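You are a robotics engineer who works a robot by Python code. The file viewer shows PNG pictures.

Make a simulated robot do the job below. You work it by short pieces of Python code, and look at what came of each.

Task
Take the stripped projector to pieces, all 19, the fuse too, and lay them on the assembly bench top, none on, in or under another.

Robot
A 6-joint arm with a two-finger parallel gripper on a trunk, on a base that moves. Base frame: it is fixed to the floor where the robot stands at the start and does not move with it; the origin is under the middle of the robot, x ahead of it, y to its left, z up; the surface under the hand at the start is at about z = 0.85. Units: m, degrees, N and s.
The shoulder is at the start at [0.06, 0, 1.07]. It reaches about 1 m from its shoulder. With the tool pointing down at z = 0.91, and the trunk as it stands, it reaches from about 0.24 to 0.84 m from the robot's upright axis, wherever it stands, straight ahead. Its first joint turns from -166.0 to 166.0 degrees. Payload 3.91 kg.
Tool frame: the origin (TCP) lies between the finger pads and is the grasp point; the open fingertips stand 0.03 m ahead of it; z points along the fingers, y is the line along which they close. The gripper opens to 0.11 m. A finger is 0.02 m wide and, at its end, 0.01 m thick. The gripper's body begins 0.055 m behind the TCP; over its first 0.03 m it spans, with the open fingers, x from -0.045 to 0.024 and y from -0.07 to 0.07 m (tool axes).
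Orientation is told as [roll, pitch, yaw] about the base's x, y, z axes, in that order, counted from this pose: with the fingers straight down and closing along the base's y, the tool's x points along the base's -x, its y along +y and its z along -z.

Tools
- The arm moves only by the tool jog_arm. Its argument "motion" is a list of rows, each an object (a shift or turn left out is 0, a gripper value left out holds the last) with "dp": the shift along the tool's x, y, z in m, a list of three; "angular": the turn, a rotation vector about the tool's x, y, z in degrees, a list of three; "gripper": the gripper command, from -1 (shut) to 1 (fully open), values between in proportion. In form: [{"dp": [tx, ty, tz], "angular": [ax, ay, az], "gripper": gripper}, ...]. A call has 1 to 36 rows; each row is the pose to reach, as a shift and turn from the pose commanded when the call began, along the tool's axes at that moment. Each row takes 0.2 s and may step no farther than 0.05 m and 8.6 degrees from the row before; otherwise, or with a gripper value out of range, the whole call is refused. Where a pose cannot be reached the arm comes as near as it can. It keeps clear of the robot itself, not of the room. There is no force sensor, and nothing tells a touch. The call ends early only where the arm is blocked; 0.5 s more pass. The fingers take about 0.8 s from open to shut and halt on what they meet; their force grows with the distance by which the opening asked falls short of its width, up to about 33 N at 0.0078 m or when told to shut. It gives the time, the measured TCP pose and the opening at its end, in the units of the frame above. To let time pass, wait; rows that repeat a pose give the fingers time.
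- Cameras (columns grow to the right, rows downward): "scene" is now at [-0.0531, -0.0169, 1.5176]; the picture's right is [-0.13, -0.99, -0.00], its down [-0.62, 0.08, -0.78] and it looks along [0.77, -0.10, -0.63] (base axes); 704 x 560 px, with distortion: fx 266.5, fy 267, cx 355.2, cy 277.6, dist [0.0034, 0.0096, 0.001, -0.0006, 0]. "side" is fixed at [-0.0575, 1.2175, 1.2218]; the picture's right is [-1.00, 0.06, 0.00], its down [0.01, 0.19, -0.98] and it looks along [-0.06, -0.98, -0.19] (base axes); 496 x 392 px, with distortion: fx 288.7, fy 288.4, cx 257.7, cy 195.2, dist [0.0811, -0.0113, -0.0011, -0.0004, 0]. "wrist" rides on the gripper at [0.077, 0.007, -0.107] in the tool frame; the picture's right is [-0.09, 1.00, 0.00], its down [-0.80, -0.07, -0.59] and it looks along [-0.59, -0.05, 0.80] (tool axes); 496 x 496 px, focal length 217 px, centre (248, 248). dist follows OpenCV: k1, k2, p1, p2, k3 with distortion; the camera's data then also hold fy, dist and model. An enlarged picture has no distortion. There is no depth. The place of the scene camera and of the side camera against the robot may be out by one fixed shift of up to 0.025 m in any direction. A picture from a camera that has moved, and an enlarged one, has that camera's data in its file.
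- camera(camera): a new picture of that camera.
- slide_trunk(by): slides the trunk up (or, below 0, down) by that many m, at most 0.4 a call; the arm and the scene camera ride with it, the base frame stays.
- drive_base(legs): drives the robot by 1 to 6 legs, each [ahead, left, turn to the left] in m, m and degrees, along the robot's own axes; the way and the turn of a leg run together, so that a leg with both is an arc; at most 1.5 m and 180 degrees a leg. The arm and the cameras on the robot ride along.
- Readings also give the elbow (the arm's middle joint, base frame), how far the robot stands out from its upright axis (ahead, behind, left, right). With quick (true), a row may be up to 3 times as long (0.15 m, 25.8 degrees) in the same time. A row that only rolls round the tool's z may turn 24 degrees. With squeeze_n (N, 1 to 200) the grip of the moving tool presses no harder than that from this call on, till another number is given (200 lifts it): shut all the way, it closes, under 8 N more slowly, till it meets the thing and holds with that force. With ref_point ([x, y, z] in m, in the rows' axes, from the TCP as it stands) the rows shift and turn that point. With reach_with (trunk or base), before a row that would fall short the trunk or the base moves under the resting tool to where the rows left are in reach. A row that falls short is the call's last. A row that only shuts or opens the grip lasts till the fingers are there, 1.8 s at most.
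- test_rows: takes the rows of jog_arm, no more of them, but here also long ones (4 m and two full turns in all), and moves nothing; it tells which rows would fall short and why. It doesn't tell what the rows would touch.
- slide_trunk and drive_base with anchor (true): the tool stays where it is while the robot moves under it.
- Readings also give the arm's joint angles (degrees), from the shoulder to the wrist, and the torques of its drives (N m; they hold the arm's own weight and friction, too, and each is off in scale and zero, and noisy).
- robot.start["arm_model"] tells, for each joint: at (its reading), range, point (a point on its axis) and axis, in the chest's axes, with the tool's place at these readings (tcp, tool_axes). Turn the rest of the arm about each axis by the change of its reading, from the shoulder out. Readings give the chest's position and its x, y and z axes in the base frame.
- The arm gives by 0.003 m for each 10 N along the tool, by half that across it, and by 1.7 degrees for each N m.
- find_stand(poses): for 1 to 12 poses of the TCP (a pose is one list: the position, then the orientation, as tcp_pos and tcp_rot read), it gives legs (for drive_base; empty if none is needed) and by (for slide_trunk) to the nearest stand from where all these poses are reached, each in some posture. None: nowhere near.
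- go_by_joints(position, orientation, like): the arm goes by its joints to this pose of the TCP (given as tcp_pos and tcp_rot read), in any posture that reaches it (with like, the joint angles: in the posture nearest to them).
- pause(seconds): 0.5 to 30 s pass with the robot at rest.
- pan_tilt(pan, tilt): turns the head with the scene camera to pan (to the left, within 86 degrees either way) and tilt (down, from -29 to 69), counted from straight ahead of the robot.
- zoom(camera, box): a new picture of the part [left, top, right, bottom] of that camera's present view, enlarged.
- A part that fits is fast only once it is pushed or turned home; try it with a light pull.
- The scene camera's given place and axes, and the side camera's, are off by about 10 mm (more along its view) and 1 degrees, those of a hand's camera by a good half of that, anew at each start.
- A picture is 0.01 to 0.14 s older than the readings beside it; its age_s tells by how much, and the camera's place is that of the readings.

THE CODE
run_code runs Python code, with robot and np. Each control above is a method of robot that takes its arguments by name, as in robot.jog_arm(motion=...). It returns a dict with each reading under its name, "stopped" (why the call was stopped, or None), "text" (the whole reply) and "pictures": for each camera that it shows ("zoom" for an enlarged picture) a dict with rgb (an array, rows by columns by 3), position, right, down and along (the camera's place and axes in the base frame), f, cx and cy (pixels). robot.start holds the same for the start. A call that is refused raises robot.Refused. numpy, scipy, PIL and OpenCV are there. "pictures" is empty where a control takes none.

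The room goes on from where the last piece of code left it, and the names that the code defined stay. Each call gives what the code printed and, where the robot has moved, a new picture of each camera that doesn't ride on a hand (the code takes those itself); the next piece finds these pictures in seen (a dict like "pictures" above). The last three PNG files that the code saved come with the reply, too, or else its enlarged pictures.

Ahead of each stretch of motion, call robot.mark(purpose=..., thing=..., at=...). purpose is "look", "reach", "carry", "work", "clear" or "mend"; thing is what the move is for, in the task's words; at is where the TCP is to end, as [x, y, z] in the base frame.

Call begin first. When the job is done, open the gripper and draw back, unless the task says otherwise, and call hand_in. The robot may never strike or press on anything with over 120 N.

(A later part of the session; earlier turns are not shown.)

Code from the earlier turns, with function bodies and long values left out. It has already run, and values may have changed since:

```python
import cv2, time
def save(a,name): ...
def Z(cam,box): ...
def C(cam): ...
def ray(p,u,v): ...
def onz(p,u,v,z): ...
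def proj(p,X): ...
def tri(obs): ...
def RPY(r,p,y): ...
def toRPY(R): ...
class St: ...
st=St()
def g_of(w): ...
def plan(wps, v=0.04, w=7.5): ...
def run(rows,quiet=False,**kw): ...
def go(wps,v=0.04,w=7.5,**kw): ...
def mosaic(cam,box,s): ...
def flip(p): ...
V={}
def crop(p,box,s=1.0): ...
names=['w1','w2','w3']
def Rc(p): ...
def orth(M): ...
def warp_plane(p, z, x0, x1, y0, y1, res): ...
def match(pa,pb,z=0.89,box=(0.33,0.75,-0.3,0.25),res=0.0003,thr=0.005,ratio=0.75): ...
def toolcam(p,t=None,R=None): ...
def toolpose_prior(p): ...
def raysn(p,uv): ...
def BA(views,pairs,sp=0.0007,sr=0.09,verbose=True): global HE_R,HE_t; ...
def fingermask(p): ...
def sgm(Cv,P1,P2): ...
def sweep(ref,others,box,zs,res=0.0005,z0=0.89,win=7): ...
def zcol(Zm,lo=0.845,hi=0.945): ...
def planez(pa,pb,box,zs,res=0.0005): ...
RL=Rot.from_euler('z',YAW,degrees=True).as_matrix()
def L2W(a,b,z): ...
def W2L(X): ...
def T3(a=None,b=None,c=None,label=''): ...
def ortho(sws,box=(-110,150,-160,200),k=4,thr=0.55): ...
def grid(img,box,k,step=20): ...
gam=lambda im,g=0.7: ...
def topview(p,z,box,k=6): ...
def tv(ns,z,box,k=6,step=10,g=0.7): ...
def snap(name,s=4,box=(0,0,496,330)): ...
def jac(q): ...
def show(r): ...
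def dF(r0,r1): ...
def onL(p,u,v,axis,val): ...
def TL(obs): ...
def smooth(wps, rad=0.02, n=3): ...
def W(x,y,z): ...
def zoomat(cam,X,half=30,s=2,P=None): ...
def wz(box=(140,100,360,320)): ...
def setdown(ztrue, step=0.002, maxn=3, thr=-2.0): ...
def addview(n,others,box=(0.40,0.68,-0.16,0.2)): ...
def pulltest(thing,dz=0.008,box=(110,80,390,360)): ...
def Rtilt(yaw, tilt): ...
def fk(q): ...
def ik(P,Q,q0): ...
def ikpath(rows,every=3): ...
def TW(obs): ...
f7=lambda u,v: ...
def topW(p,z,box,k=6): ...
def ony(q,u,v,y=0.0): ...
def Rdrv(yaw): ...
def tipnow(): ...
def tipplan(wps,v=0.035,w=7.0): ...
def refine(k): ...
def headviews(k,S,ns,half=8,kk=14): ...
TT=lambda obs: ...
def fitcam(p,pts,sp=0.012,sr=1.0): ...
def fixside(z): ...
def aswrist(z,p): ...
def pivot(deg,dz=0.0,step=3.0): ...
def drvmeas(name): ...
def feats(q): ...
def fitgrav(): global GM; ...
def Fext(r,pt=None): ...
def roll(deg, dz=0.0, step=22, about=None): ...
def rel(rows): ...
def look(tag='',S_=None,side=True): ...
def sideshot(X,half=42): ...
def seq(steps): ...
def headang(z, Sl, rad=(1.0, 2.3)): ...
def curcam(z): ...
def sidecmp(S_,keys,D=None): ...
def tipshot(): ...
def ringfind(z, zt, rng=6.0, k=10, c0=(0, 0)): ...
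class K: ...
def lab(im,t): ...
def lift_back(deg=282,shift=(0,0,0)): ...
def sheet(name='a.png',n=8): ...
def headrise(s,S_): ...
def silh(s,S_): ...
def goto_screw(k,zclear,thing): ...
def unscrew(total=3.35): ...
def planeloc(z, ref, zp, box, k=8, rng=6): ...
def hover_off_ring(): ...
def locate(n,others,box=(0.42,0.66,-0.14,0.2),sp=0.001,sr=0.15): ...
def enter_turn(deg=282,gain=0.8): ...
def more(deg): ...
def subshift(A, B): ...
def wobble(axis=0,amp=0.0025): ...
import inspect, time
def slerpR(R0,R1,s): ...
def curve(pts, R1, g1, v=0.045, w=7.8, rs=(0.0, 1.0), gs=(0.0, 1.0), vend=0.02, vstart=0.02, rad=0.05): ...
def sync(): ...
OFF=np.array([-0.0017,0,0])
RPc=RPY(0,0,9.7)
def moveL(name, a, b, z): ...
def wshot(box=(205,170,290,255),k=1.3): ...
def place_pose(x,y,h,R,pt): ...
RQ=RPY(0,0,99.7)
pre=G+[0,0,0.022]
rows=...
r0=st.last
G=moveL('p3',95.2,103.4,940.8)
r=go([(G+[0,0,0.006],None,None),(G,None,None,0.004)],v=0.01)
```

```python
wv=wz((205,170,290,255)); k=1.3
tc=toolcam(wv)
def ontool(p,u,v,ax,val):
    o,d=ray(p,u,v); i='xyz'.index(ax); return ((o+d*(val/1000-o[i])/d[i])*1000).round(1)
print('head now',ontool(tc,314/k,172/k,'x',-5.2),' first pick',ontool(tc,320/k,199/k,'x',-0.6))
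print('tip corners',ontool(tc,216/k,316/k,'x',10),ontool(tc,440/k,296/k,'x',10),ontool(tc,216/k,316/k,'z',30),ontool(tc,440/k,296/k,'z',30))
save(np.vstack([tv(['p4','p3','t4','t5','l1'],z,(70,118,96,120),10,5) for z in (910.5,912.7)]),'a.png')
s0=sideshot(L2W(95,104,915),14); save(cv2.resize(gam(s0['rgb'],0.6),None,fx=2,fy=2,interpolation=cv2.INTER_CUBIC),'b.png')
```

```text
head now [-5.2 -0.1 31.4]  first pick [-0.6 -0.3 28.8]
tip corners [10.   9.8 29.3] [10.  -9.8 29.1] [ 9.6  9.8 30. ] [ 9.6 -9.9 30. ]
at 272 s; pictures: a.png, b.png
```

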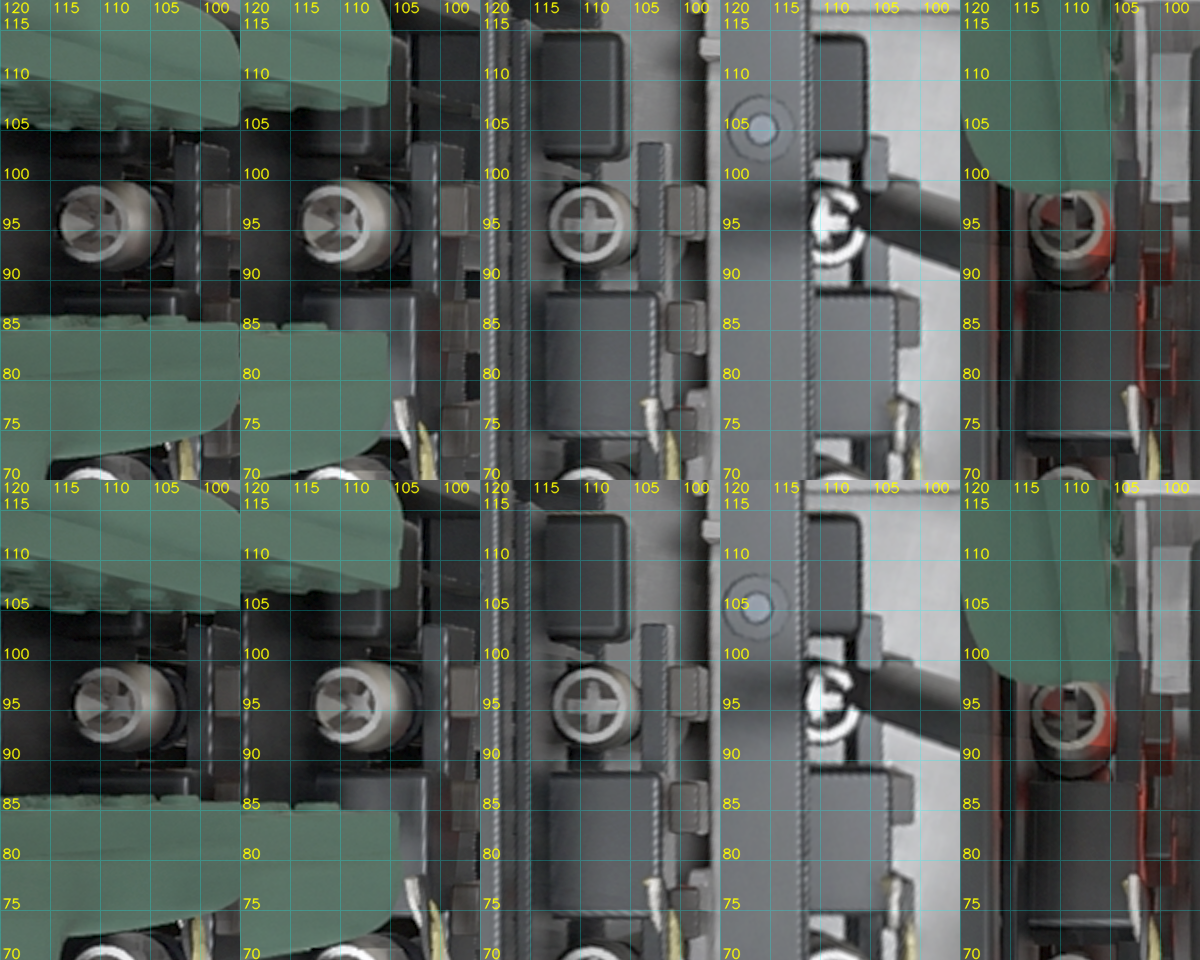

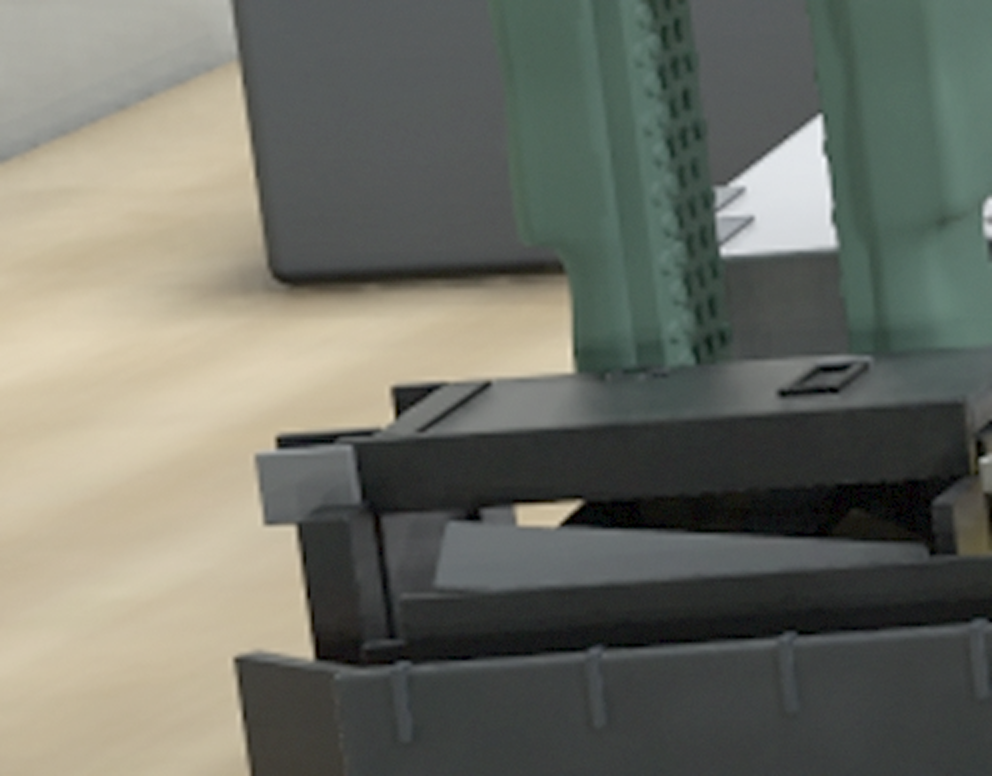

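```python
def vcrop(n,c,half,out=700,g=0.55):
    p=V[n]; uv=proj(p,[L2W(*c)])[0]; d=np.linalg.norm(L2W(*c)-p['position']); h=half/1000*p['f']/d
    q=crop(p,[uv[0]-h,uv[1]-h,uv[0]+h,uv[1]+h],out/(2*h)); im=np.zeros((out,out,3),np.uint8); a_=gam(q['rgb'],g)[:out,:out]; im[:a_.shape[0],:a_.shape[1]]=a_; q=dict(q); q['rgb']=im; return q
CV={n:vcrop(n,(70,135,905),85,900) for n in ['t5','t4','w3','t1','p3','lp','w2']}
save(np.hstack([CV['t5']['rgb'],CV['t4']['rgb']]),'a.png'); save(np.hstack([CV['w3']['rgb'],CV['t1']['rgb']]),'b.png')
s0=sideshot(L2W(60,160,890),24); save(cv2.resize(gam(s0['rgb'],0.55),None,fx=2.5,fy=2.5,interpolation=cv2.INTER_CUBIC),'c.png')
```

```text
Traceback (most recent call last):
  File "code104", line 4, in <module>
    CV={n:vcrop(n,(70,135,905),85,900) for n in ['t5','t4','w3','t1','p3','lp','w2']}
          ~~~~~^^^^^^^^^^^^^^^^^^^^^^^
  File "code104", line 3, in vcrop
    q=crop(p,[uv[0]-h,uv[1]-h,uv[0]+h,uv[1]+h],out/(2*h)); im=np.zeros((out,out,3),np.uint8); a_=gam(q['rgb'],g)[:out,:out]; im[:a_.shape[0],:a_.shape[1]]=a_; q=dict(q); q['rgb']=im; return q
  File "code7", line 3, in crop
    if s!=1: im=cv2.resize(im,None,fx=s,fy=s,interpolation=cv2.INTER_CUBIC)
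                ~~~~~~~~~~^^^^^^^^^^^^^^^^^^^^^^^^^^^^^^^^^^^^^^^^^^^^^^^^^
cv2.error: OpenCV(4.12.0) /io/opencv/modules/imgproc/src/resize.cpp:4208: error: (-215:Assertion failed) !ssize.empty() in function 'resize'
at 272 s; pictures: none, as the robot has not moved
```

```python
CV={n:vcrop(n,(70,135,905),85,900) for n in ['t5','t4','w3','t1','p3']}
save(np.hstack([CV['t5']['rgb'],CV['t4']['rgb']]),'a.png'); save(np.hstack([CV['w3']['rgb'],CV['t1']['rgb']]),'b.png')
s0=sideshot(L2W(60,160,890),24); save(cv2.resize(gam(s0['rgb'],0.55),None,fx=2.5,fy=2.5,interpolation=cv2.INTER_CUBIC),'c.png')
```

```text
at 272 s; pictures: a.png, b.png, c.png
```

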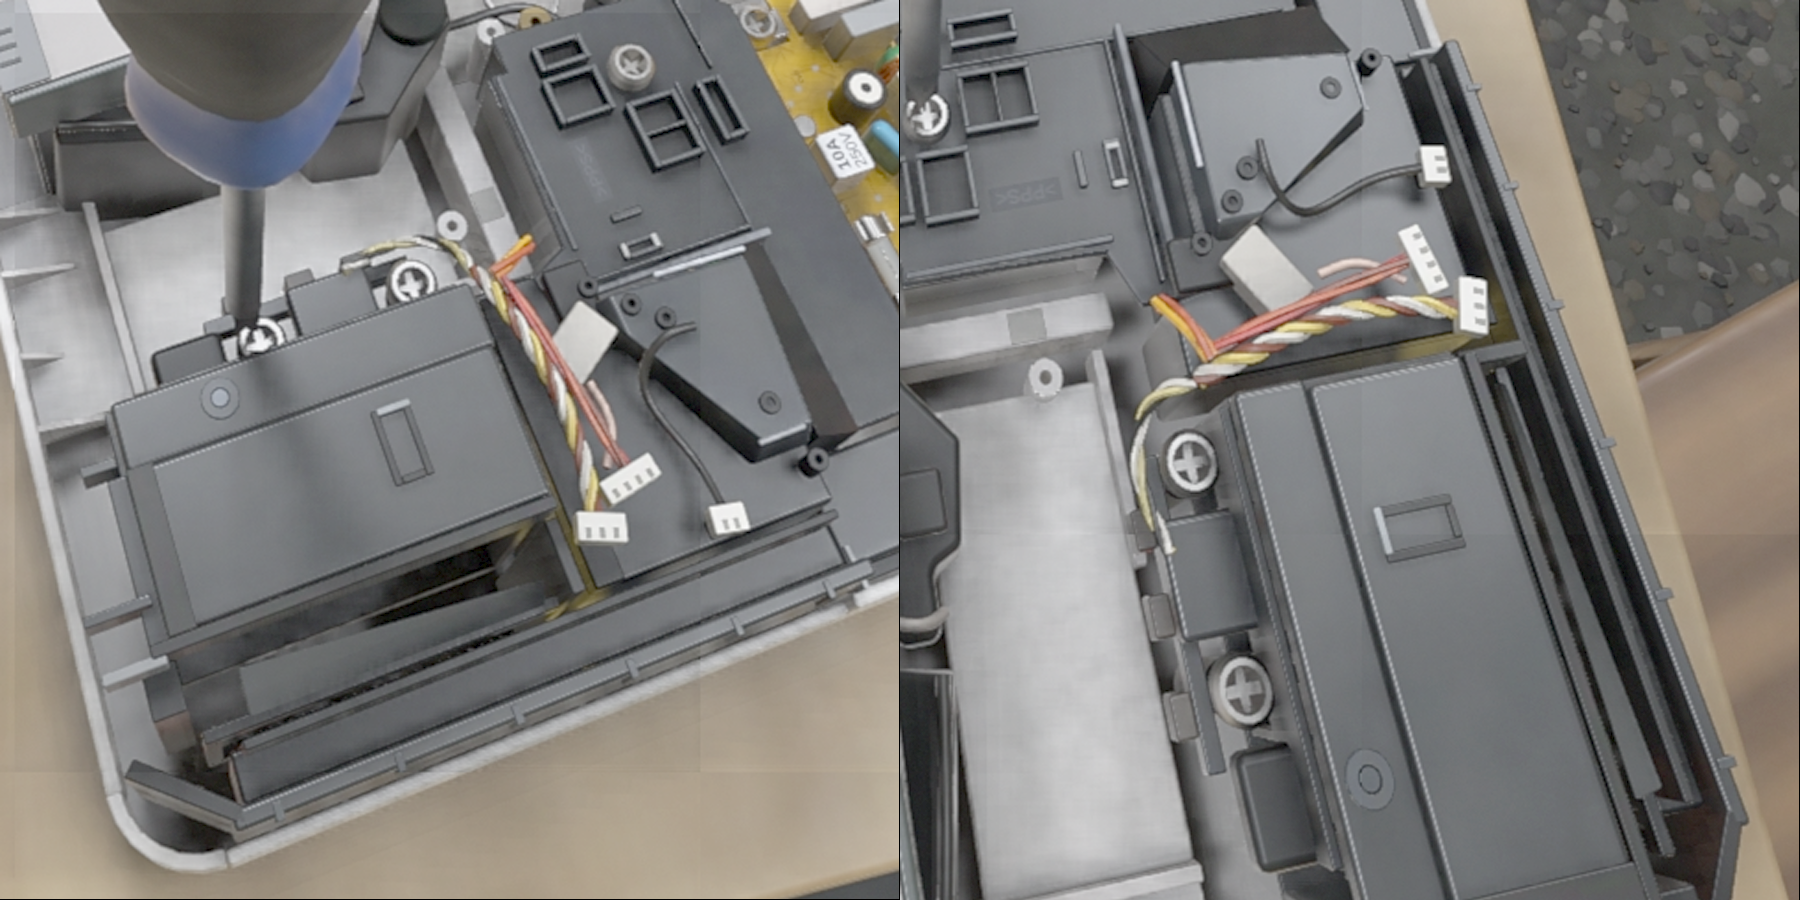

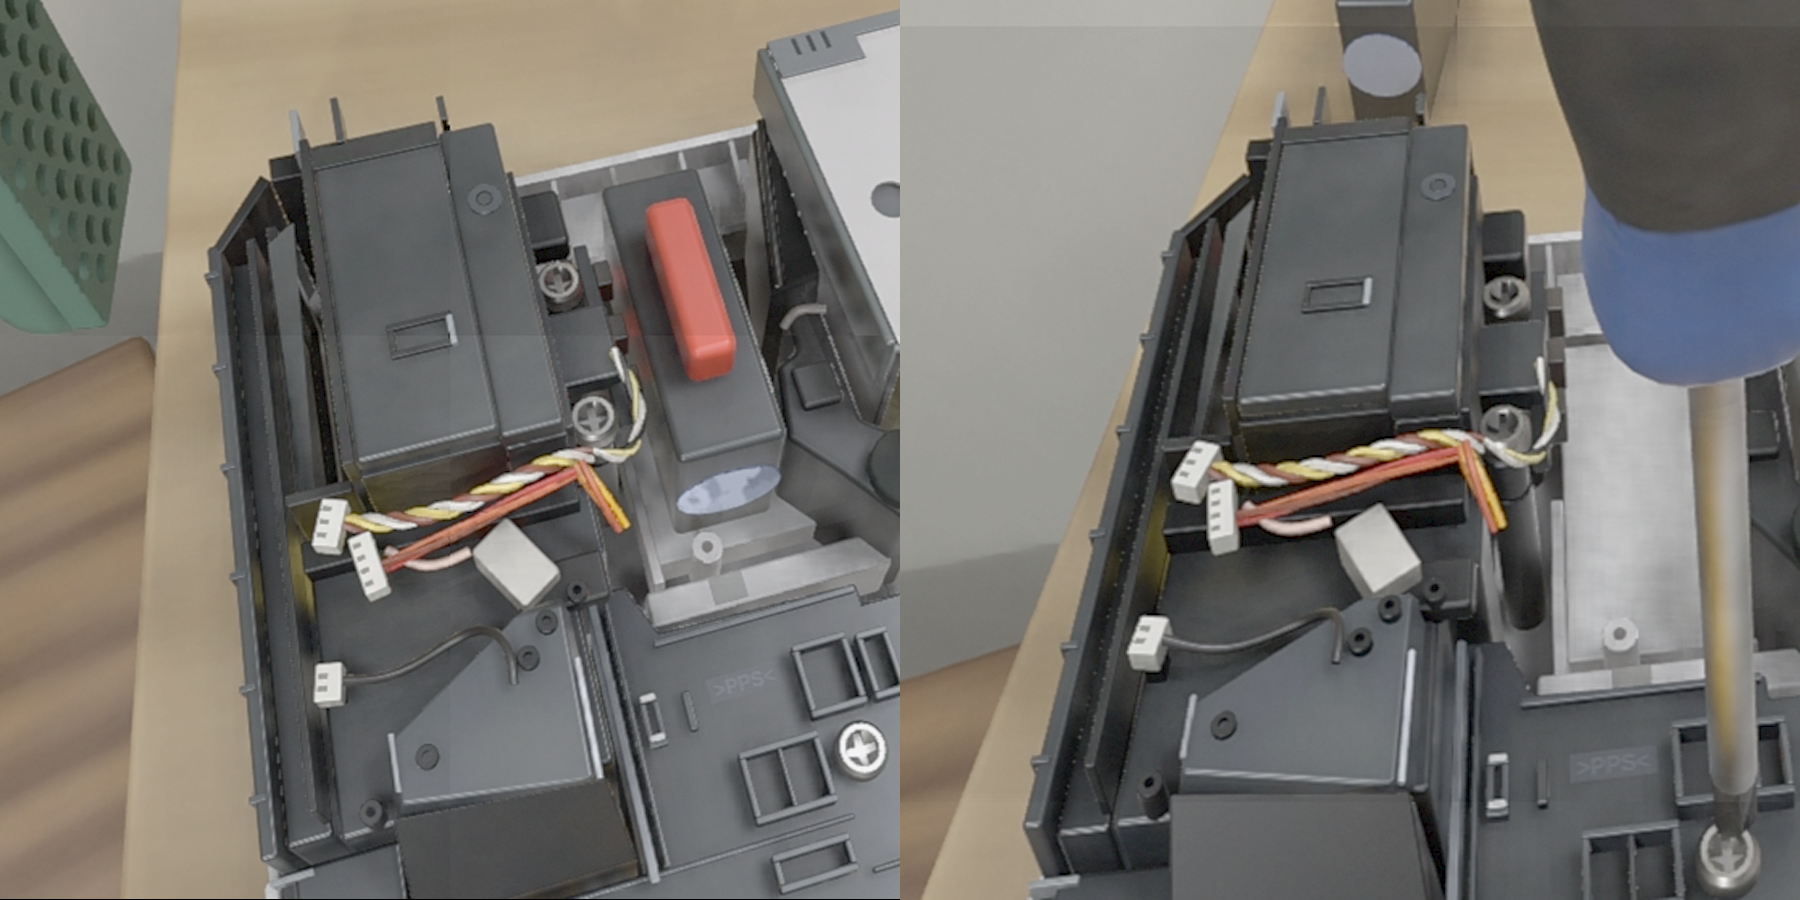

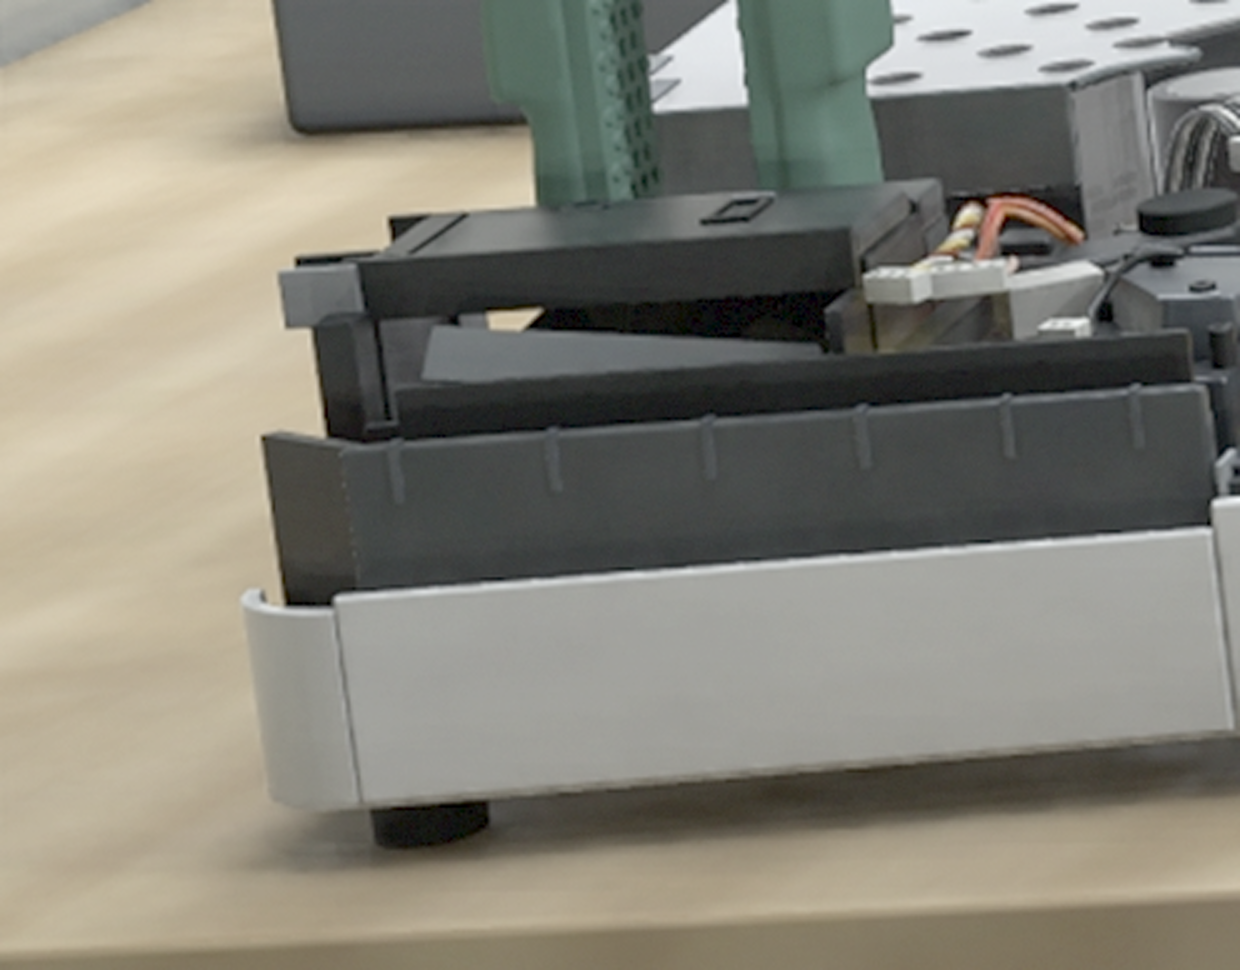

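```python
save(np.vstack([tv(['t4','t5','w3','t1'],z,(38,132,108,168),6,10,0.55) for z in (925,917)]),'a.png')
```

```text
at 272 s; pictures: a.png
```

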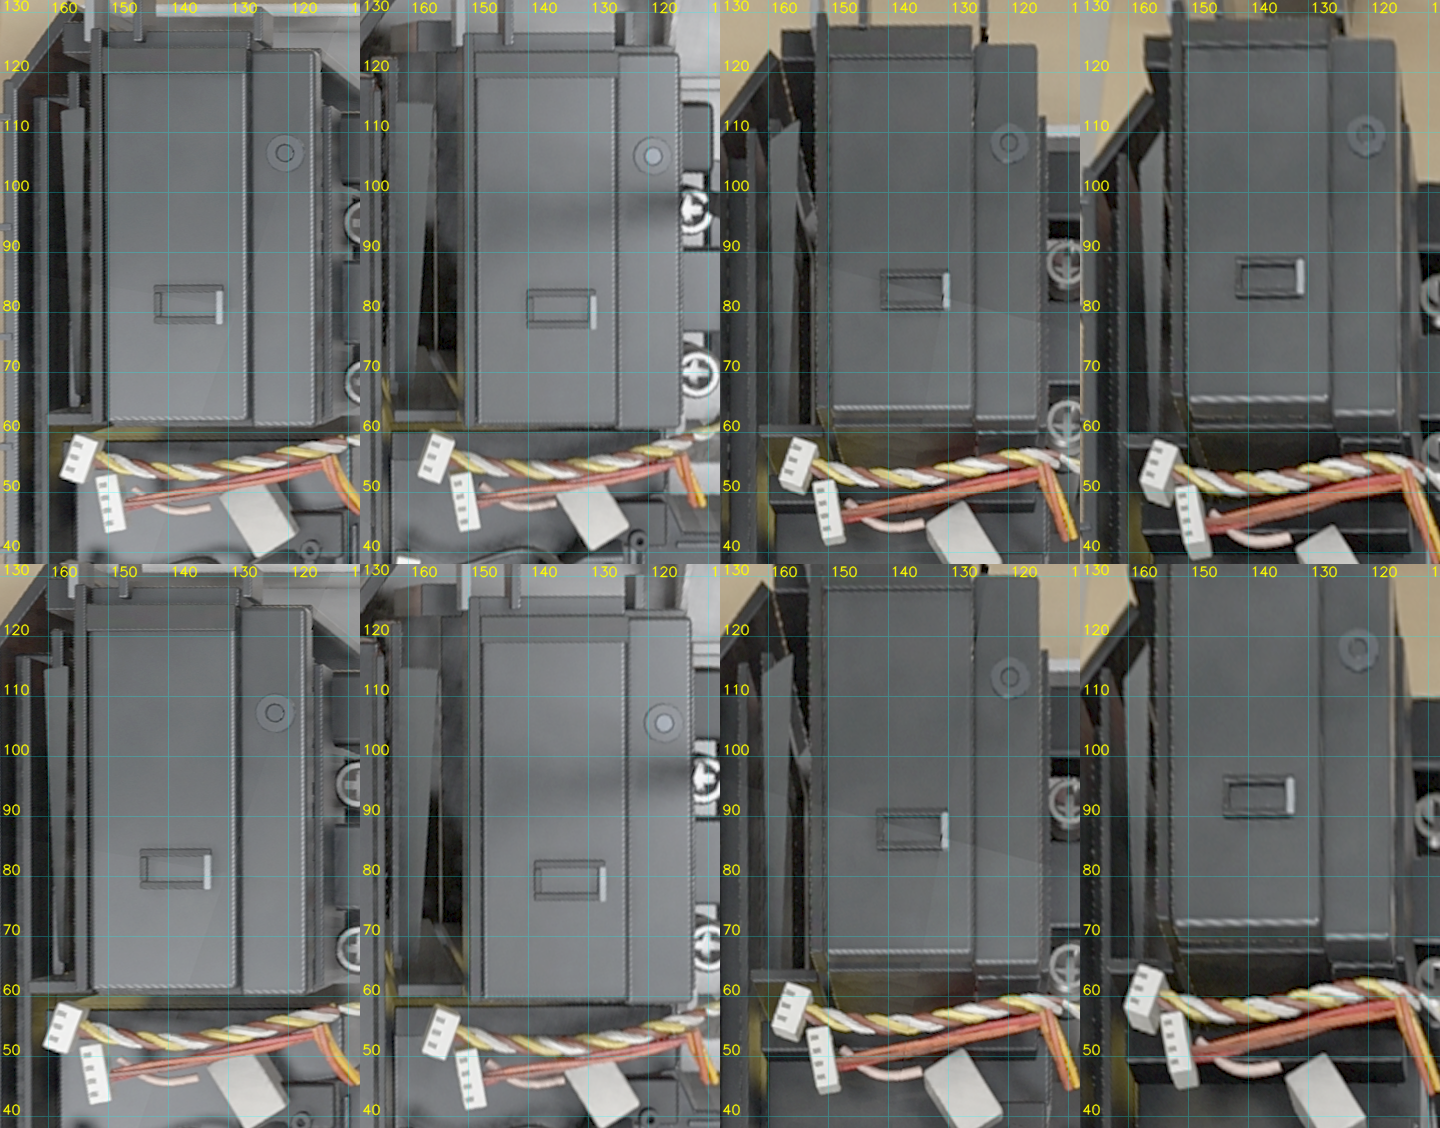

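```python
sync(); st.p=st.p-[0,0,0.004]
G=L2W(81.3,134.0,948.3)+OFF; pre=G+[0,0,0.019]
robot.mark(purpose='reach',thing='exhaust fan',at=[float(x) for x in G])
p0=st.p.copy(); top=W(p0[0],p0[1],0.968)
rows=[(p0+[0,0,0.010],st.R,st.g),(top,st.R,st.g)]
R0=st.R.copy(); n=5
for i in range(1,n+1):
    s=i/n; rows.append((top+(pre-top)*s+[0,0,0.003*np.sin(np.pi*s)],slerpR(R0,RPc,s),g_of(0.017+(0.050-0.017)*s)))
r=run(rows,quick=True)
snap('p5'); P_,Q_=locate('p5',['p1','p3','w3','l1','t1','t4','t3','t6','t5'])
save(gam(V['p5']['rgb'],0.6),'a.png')
```

```text
t 273.7 L [ 79.  135.3 966.6] pos [0.5563, 0.1462, 0.9666] rot [-0.2, 0.2, 9.6] w 0.0495 stop None 
  err mm [-0.8  0.9 -0.7] J [-23.7, 41.7, 0.0, 84.0, -0.2, 54.4, 14.3] T [0.31, -21.24, 1.11, -6.57, -0.78, -0.04, 0.01]
p5 [7, 11, 8] shift [0.2 0.2 0.1] [ 0.02 -0.02 -0.03] tool L [ 78.  135.1 966.7] [ -0.31   0.04 -40.38] cmd L [ 79.6 134.3 967.3]
at 274 s; pictures: scene, side, a.png
```

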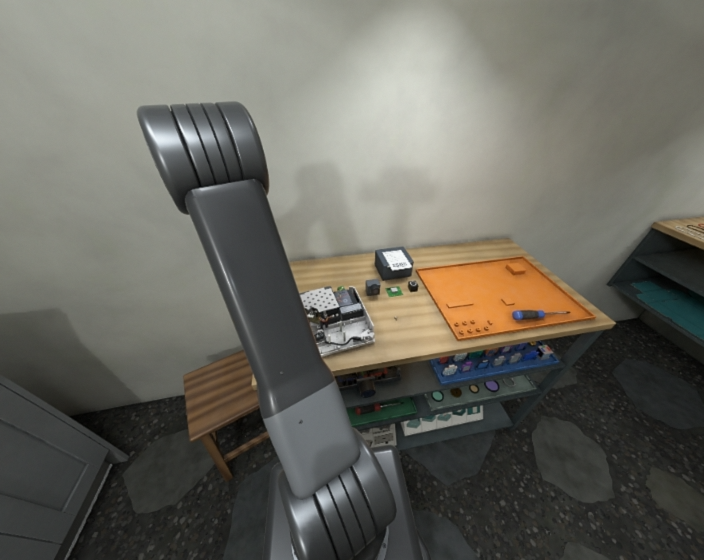

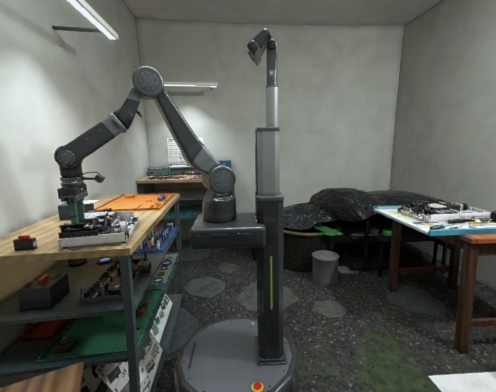

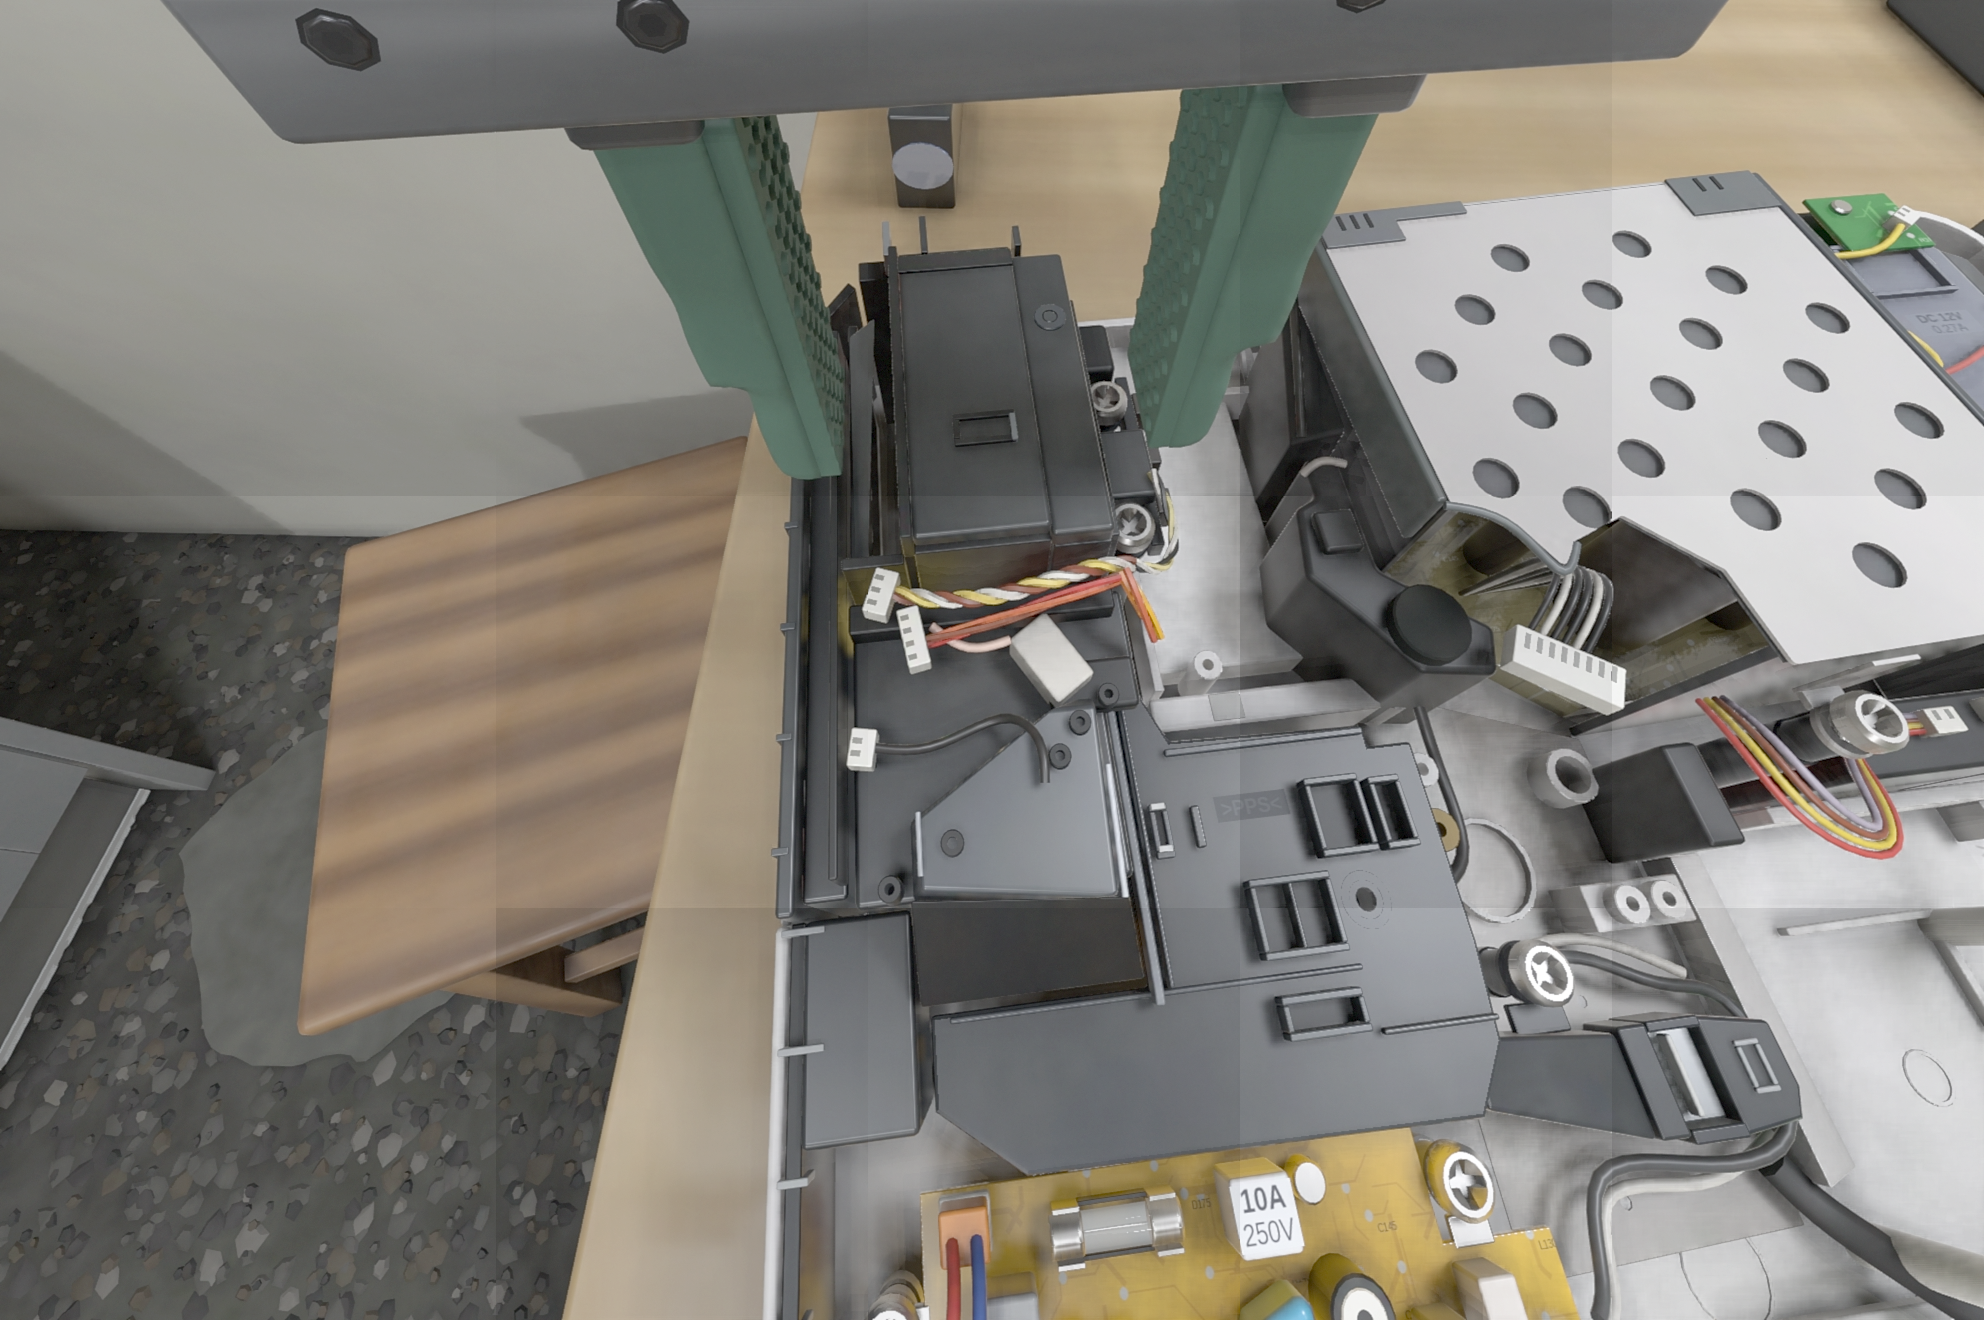

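```python
p=V['p5']; print(p['tcp'],toRPY(p['cmd'][1]),p['pos0'],p['Rc0'].round(3))
print(V['p1']['Rc0'].round(3)); print(st.last['text'][:700])
```

```text
([0.5563, 0.1462, 0.9666], [-0.2, 0.2, 9.6]) [ -0.3294   0.1466 -89.9999] [0.4771 0.1399 1.0737] [[ 0.077 -0.802  0.592]
 [-0.997 -0.065  0.041]
 [ 0.005 -0.593 -0.805]]
[[ 0.084 -0.799  0.595]
 [-0.996 -0.068  0.049]
 [ 0.001 -0.597 -0.802]]
time_s: 273.7
tcp_pos: [0.5563, 0.1462, 0.9666]
tcp_rot: [-0.2, 0.2, 9.6]
grip_width: 0.0495
joint angles: [-23.7, 41.7, 0.0, 84.0, -0.2, 54.4, 14.3]
joint torques: [0.31, -21.24, 1.11, -6.57, -0.78, -0.04, 0.01]
elbow: [0.2858, 0.1011, 1.4245]
joints allow a turn about the tool's z of: [150.0, -180.0]
trunk travel left (down, up): [-0.485, 0.055]
robot x, y, heading: [-0.0004, -0.0017, -0.1]
stands out: [0.604, 0.28, 0.28, 0.28]
chest position: [0.001, 0.0003, 1.069]
chest axes: [[1.0, 0.0, -0.0012], [0.0, 1.0, -0.0006], [0.0012, 0.0006, 1.0]]
head pan, tilt: [-7.6, 38.7]
at 274 s; pictures: none, as the robot has not moved
```

```python
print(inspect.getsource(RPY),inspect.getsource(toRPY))
R0=np.diag([-1.,1.,-1.])
import types,dis
used=set()
for n_,f_ in list(globals().items()):
    if isinstance(f_,types.FunctionType) and f_.__globals__ is globals():
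        def names(c):
            for ins in dis.get_instructions(c):
                if ins.opname=='LOAD_GLOBAL': yield ins.argval
            for k_ in c.co_consts:
                if isinstance(k_,types.CodeType): yield from names(k_)
        for g_ in names(f_.__code__):
            if g_ in globals() and not callable(globals()[g_]) and not isinstance(globals()[g_],types.ModuleType): used.add((g_,n_))
from collections import defaultdict
dd=defaultdict(list)
for g_,n_ in used: dd[g_].append(n_)
print(dict(dd))
print(toRPY(st.R))
snap('p5'); P_,Q_=locate('p5',['p1','p3','w3','l1','t1','t4','t3','t6','t5'])
```

```text
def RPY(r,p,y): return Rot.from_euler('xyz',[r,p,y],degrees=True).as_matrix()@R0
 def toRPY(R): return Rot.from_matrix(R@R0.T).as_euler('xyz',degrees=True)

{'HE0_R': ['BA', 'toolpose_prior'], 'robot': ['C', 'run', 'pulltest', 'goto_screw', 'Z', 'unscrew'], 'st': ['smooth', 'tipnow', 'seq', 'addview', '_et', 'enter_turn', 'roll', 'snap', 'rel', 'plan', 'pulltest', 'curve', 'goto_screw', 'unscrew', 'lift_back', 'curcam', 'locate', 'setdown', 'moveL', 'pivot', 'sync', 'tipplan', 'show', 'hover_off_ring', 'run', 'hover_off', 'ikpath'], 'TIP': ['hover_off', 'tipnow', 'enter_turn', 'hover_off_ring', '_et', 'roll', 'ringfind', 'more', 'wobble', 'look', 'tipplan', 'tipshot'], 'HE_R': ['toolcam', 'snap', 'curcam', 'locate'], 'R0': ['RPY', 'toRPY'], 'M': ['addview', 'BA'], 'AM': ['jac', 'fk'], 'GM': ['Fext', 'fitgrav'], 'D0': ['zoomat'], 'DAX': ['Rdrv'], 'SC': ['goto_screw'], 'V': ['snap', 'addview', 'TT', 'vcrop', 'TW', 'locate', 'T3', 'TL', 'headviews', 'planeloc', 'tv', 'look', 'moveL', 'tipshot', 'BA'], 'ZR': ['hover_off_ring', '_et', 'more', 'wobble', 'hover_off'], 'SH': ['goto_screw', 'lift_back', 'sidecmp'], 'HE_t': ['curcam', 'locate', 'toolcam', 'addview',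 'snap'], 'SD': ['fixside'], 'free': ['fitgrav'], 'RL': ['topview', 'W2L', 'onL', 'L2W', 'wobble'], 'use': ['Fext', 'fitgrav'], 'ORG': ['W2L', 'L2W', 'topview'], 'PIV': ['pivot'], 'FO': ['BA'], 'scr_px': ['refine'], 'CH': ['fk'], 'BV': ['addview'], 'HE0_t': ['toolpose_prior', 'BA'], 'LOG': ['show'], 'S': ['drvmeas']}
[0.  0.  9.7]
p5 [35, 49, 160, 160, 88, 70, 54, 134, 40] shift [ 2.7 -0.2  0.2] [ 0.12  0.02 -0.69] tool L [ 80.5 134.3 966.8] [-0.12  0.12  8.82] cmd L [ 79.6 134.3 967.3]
at 274 s; pictures: 809_zoom.png, 810_zoom.png, 811_zoom.png
```

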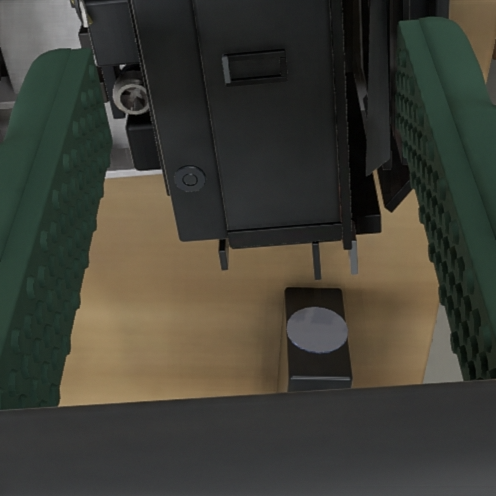

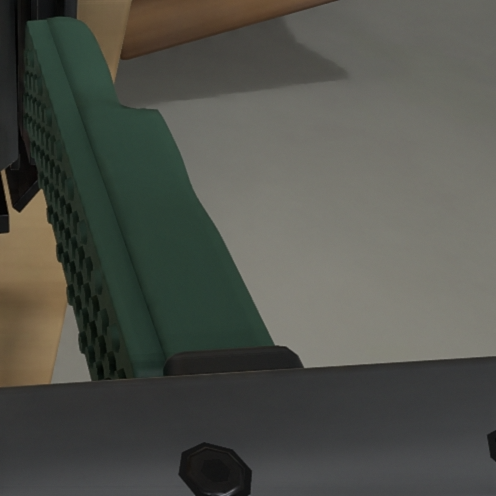

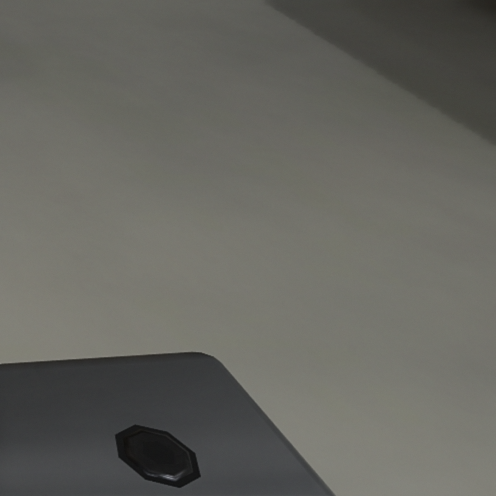

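```python
r0=st.last
G=moveL('p5',81.3,134.0,948.0); Rf=RPY(0,0,10.0)
r=go([(G+[0,0,0.006],Rf,None),(G,None,g_of(0.046),0.004)],v=0.012); print(dF(r0,r),Fext(r))
snap('p6'); locate('p6',['p5','p1','w3','l1','t1','t4','t3','t6'])
save(gam(crop(V['p6'],[650,250,1350,800],1.5)['rgb'],0.6),'a.png')
```

```text
t 275.5 L [ 80.3 133.7 948.4] pos [0.5579, 0.1448, 0.9484] rot [-0.1, 0.0, 9.8] w 0.0598 stop None 
  err mm [-0.1 -0.3 -0.1] J [-23.3, 43.6, 0.0, 84.6, 0.0, 51.7, 13.4] T [0.38, -20.88, 0.73, -5.82, -0.87, -0.03, 0.12]
[ 0.  -0.8 -1.1] (array([ 0.1, -0.2, -0.5]), 0.05)
p6 [562, 27, 134, 123, 60, 45, 41, 102] shift [ 1.9 -0.5  0.7] [-0.12 -0.14 -0.56] tool L [ 81.8 132.6 948.7] [-0.21 -0.17  9.3 ] cmd L [ 80.5 134.  948.5]
at 276 s; pictures: scene, side, a.png
```

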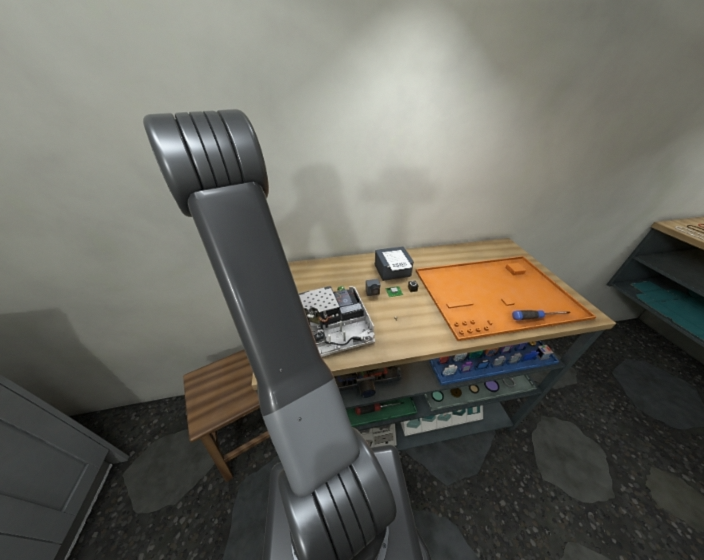

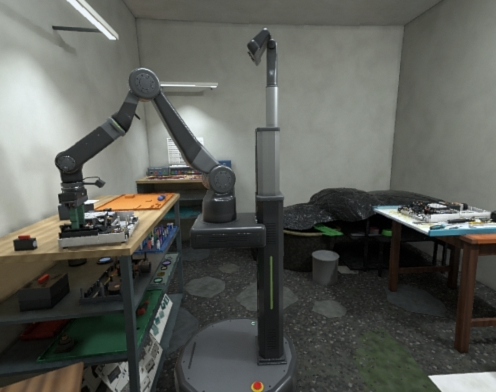

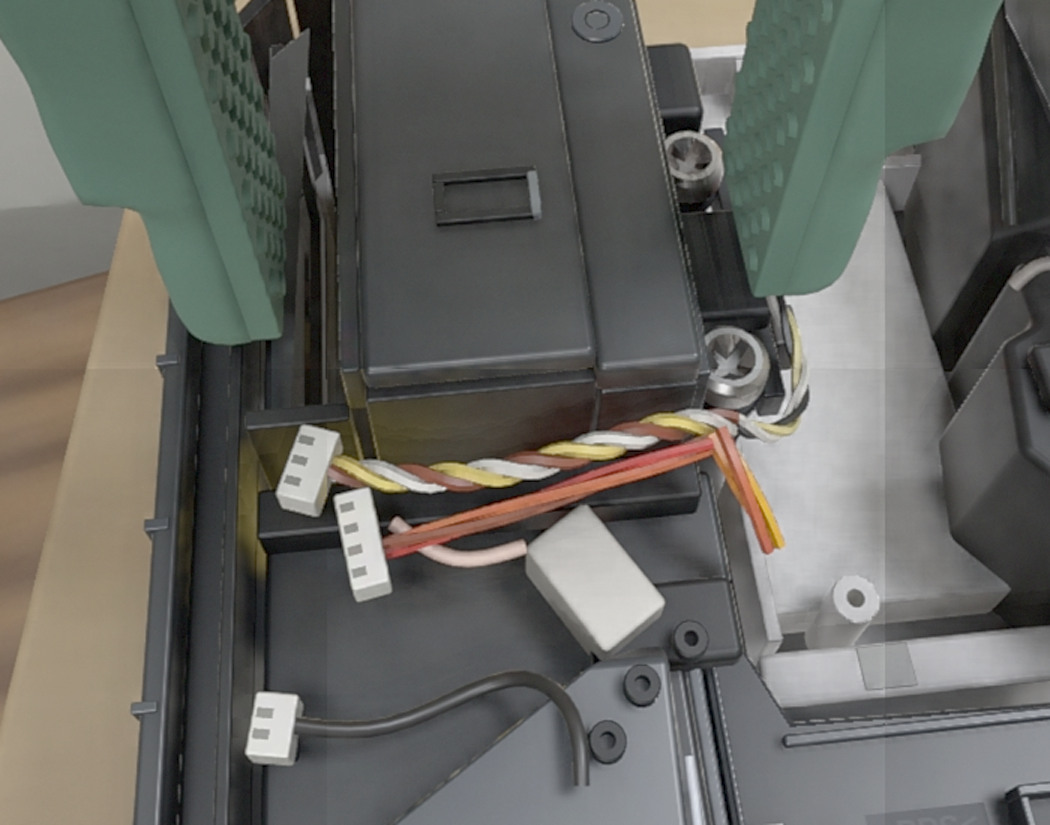

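```python
DA=RL[:,0] if abs(RL[0,0]-np.cos(np.radians(9.2)))<1e-3 and RL[1,0]>0 else RL[0]; DB=np.array([-DA[1],DA[0],0]); print(DA,DB)
r=run([(st.p+DB*0.0011,st.R,-1)],squeeze_n=200); r0=r; print(Fext(r))
bx=(150,130,340,320); i0=wshot(bx,1.6); SG=st.p.copy()
robot.mark(purpose='work',thing='exhaust fan',at=[float(x) for x in st.p+[0,0,0.007]])
r=go([(st.p+[0,0,0.004],None,None)],v=0.002); print(dF(r0,r),Fext(r))
save(np.hstack([i0,wshot(bx,1.6)]),'a.png')
```

```text
[0.9871 0.1599 0.    ] [-0.1599  0.9871  0.    ]
t 277.0 L [ 80.2 135.5 949.8] pos [0.5575, 0.1466, 0.9498] rot [0.1, 0.1, 10.0] w 0.0361 stop None 
  err mm [-0.3  0.4  1.3] J [-23.5, 43.5, 0.0, 84.5, 0.0, 52.0, 13.4] T [1.99, -20.33, 0.41, -5.21, -0.88, 0.08, 0.17]
(array([ 0.2, -1.9, -2.3]), 0.1)
t 277.8 L [ 79.  135.1 951.5] pos [0.5564, 0.146, 0.9515] rot [0.1, 0.2, 10.0] w 0.0361 stop None 
  err mm [-1.4 -0.2 -1. ] J [-23.5, 43.2, 0.0, 84.5, 0.0, 52.3, 13.4] T [1.08, -21.91, 0.68, -5.73, -0.79, 0.18, 0.08]
[-1.1  1.2  3.2] (array([-0.9, -0.6,  1. ]), 0.01)
at 278 s; pictures: scene, side, a.png
```

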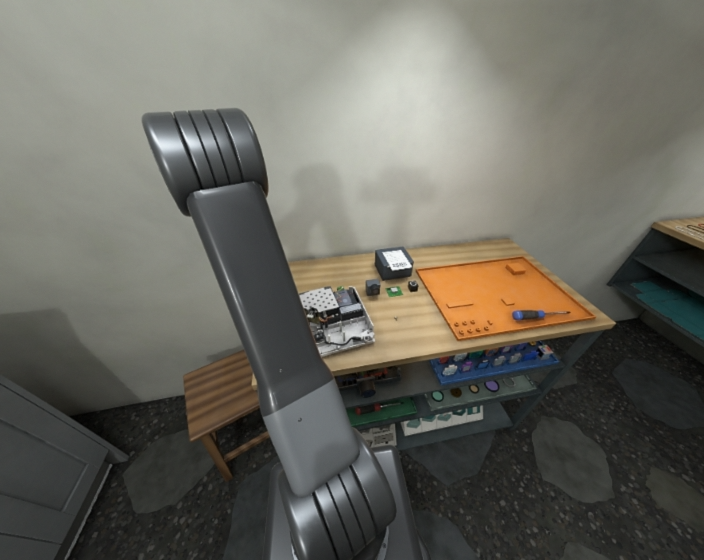

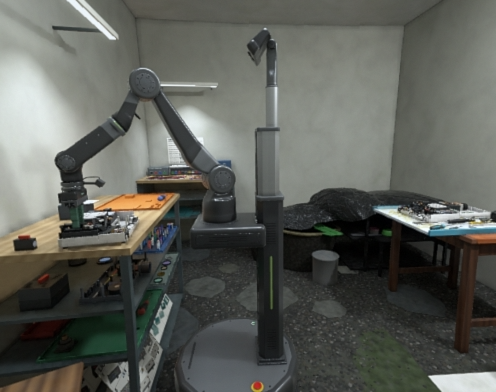

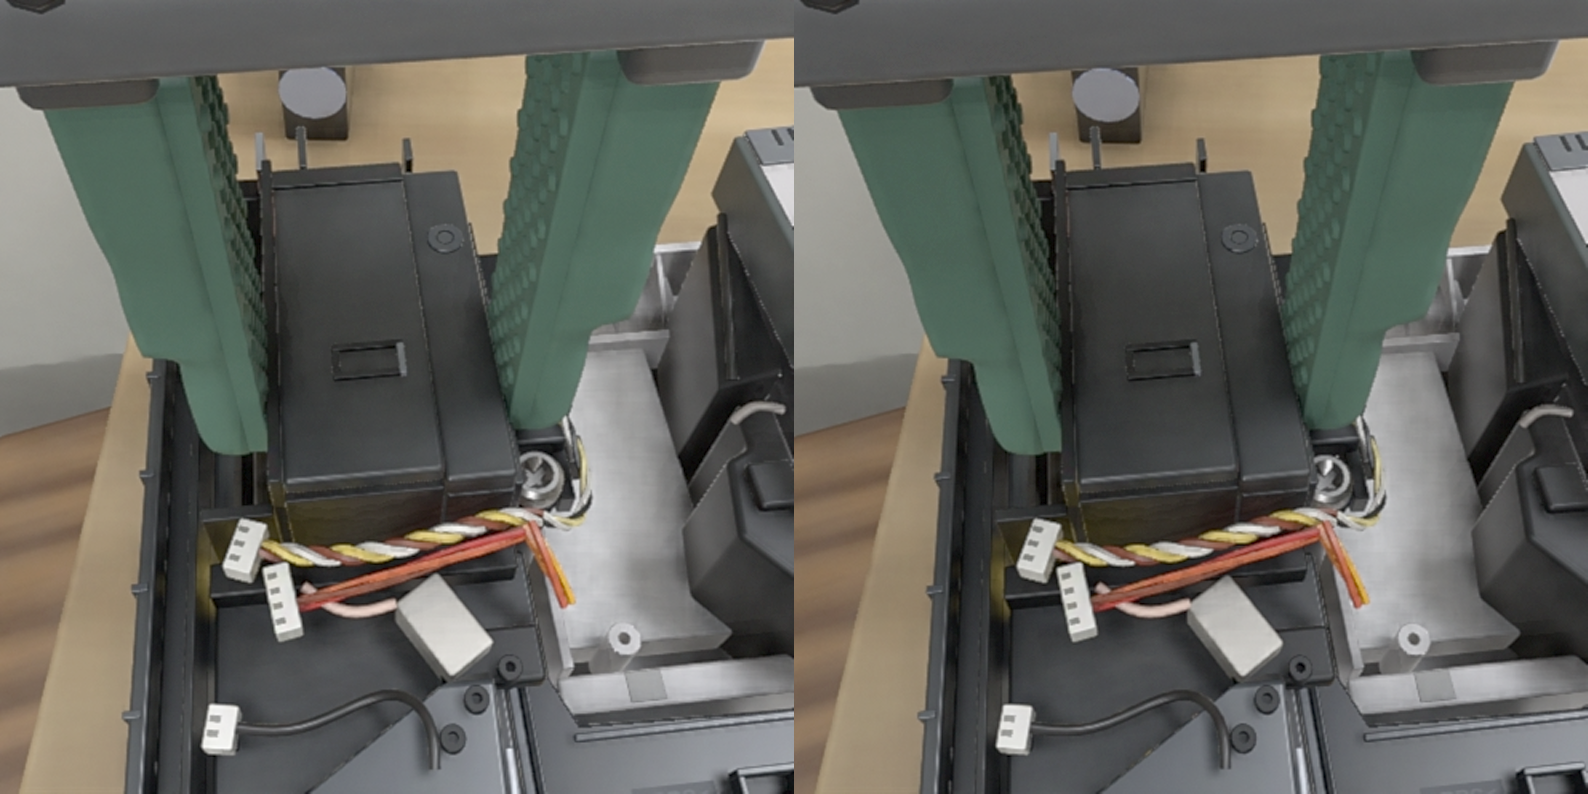

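```python
r=go([(st.p+[0,0,0.0055],None,None)],v=0.003); print(dF(r0,r),Fext(r))
i1=wshot(bx,1.6); save(np.hstack([i0,i1]),'a.png')
s0=sideshot(L2W(60,160,900),22); save(cv2.resize(gam(s0['rgb'],0.55),None,fx=2.5,fy=2.5,interpolation=cv2.INTER_CUBIC),'b.png')
```

```text
t 278.6 L [ 80.  134.5 957.1] pos [0.5575, 0.1456, 0.9571] rot [0.1, 0.2, 10.0] w 0.0361 stop None 
  err mm [-0.3 -0.6 -0.9] J [-23.5, 42.6, 0.0, 84.3, 0.0, 53.1, 13.4] T [0.65, -20.69, 0.92, -6.95, -0.89, -0.03, 0.07]
[0.5 1.7 2.2] (array([ 0.3, -0.1,  0.5]), 0.0)
at 279 s; pictures: scene, side, a.png, b.png
```

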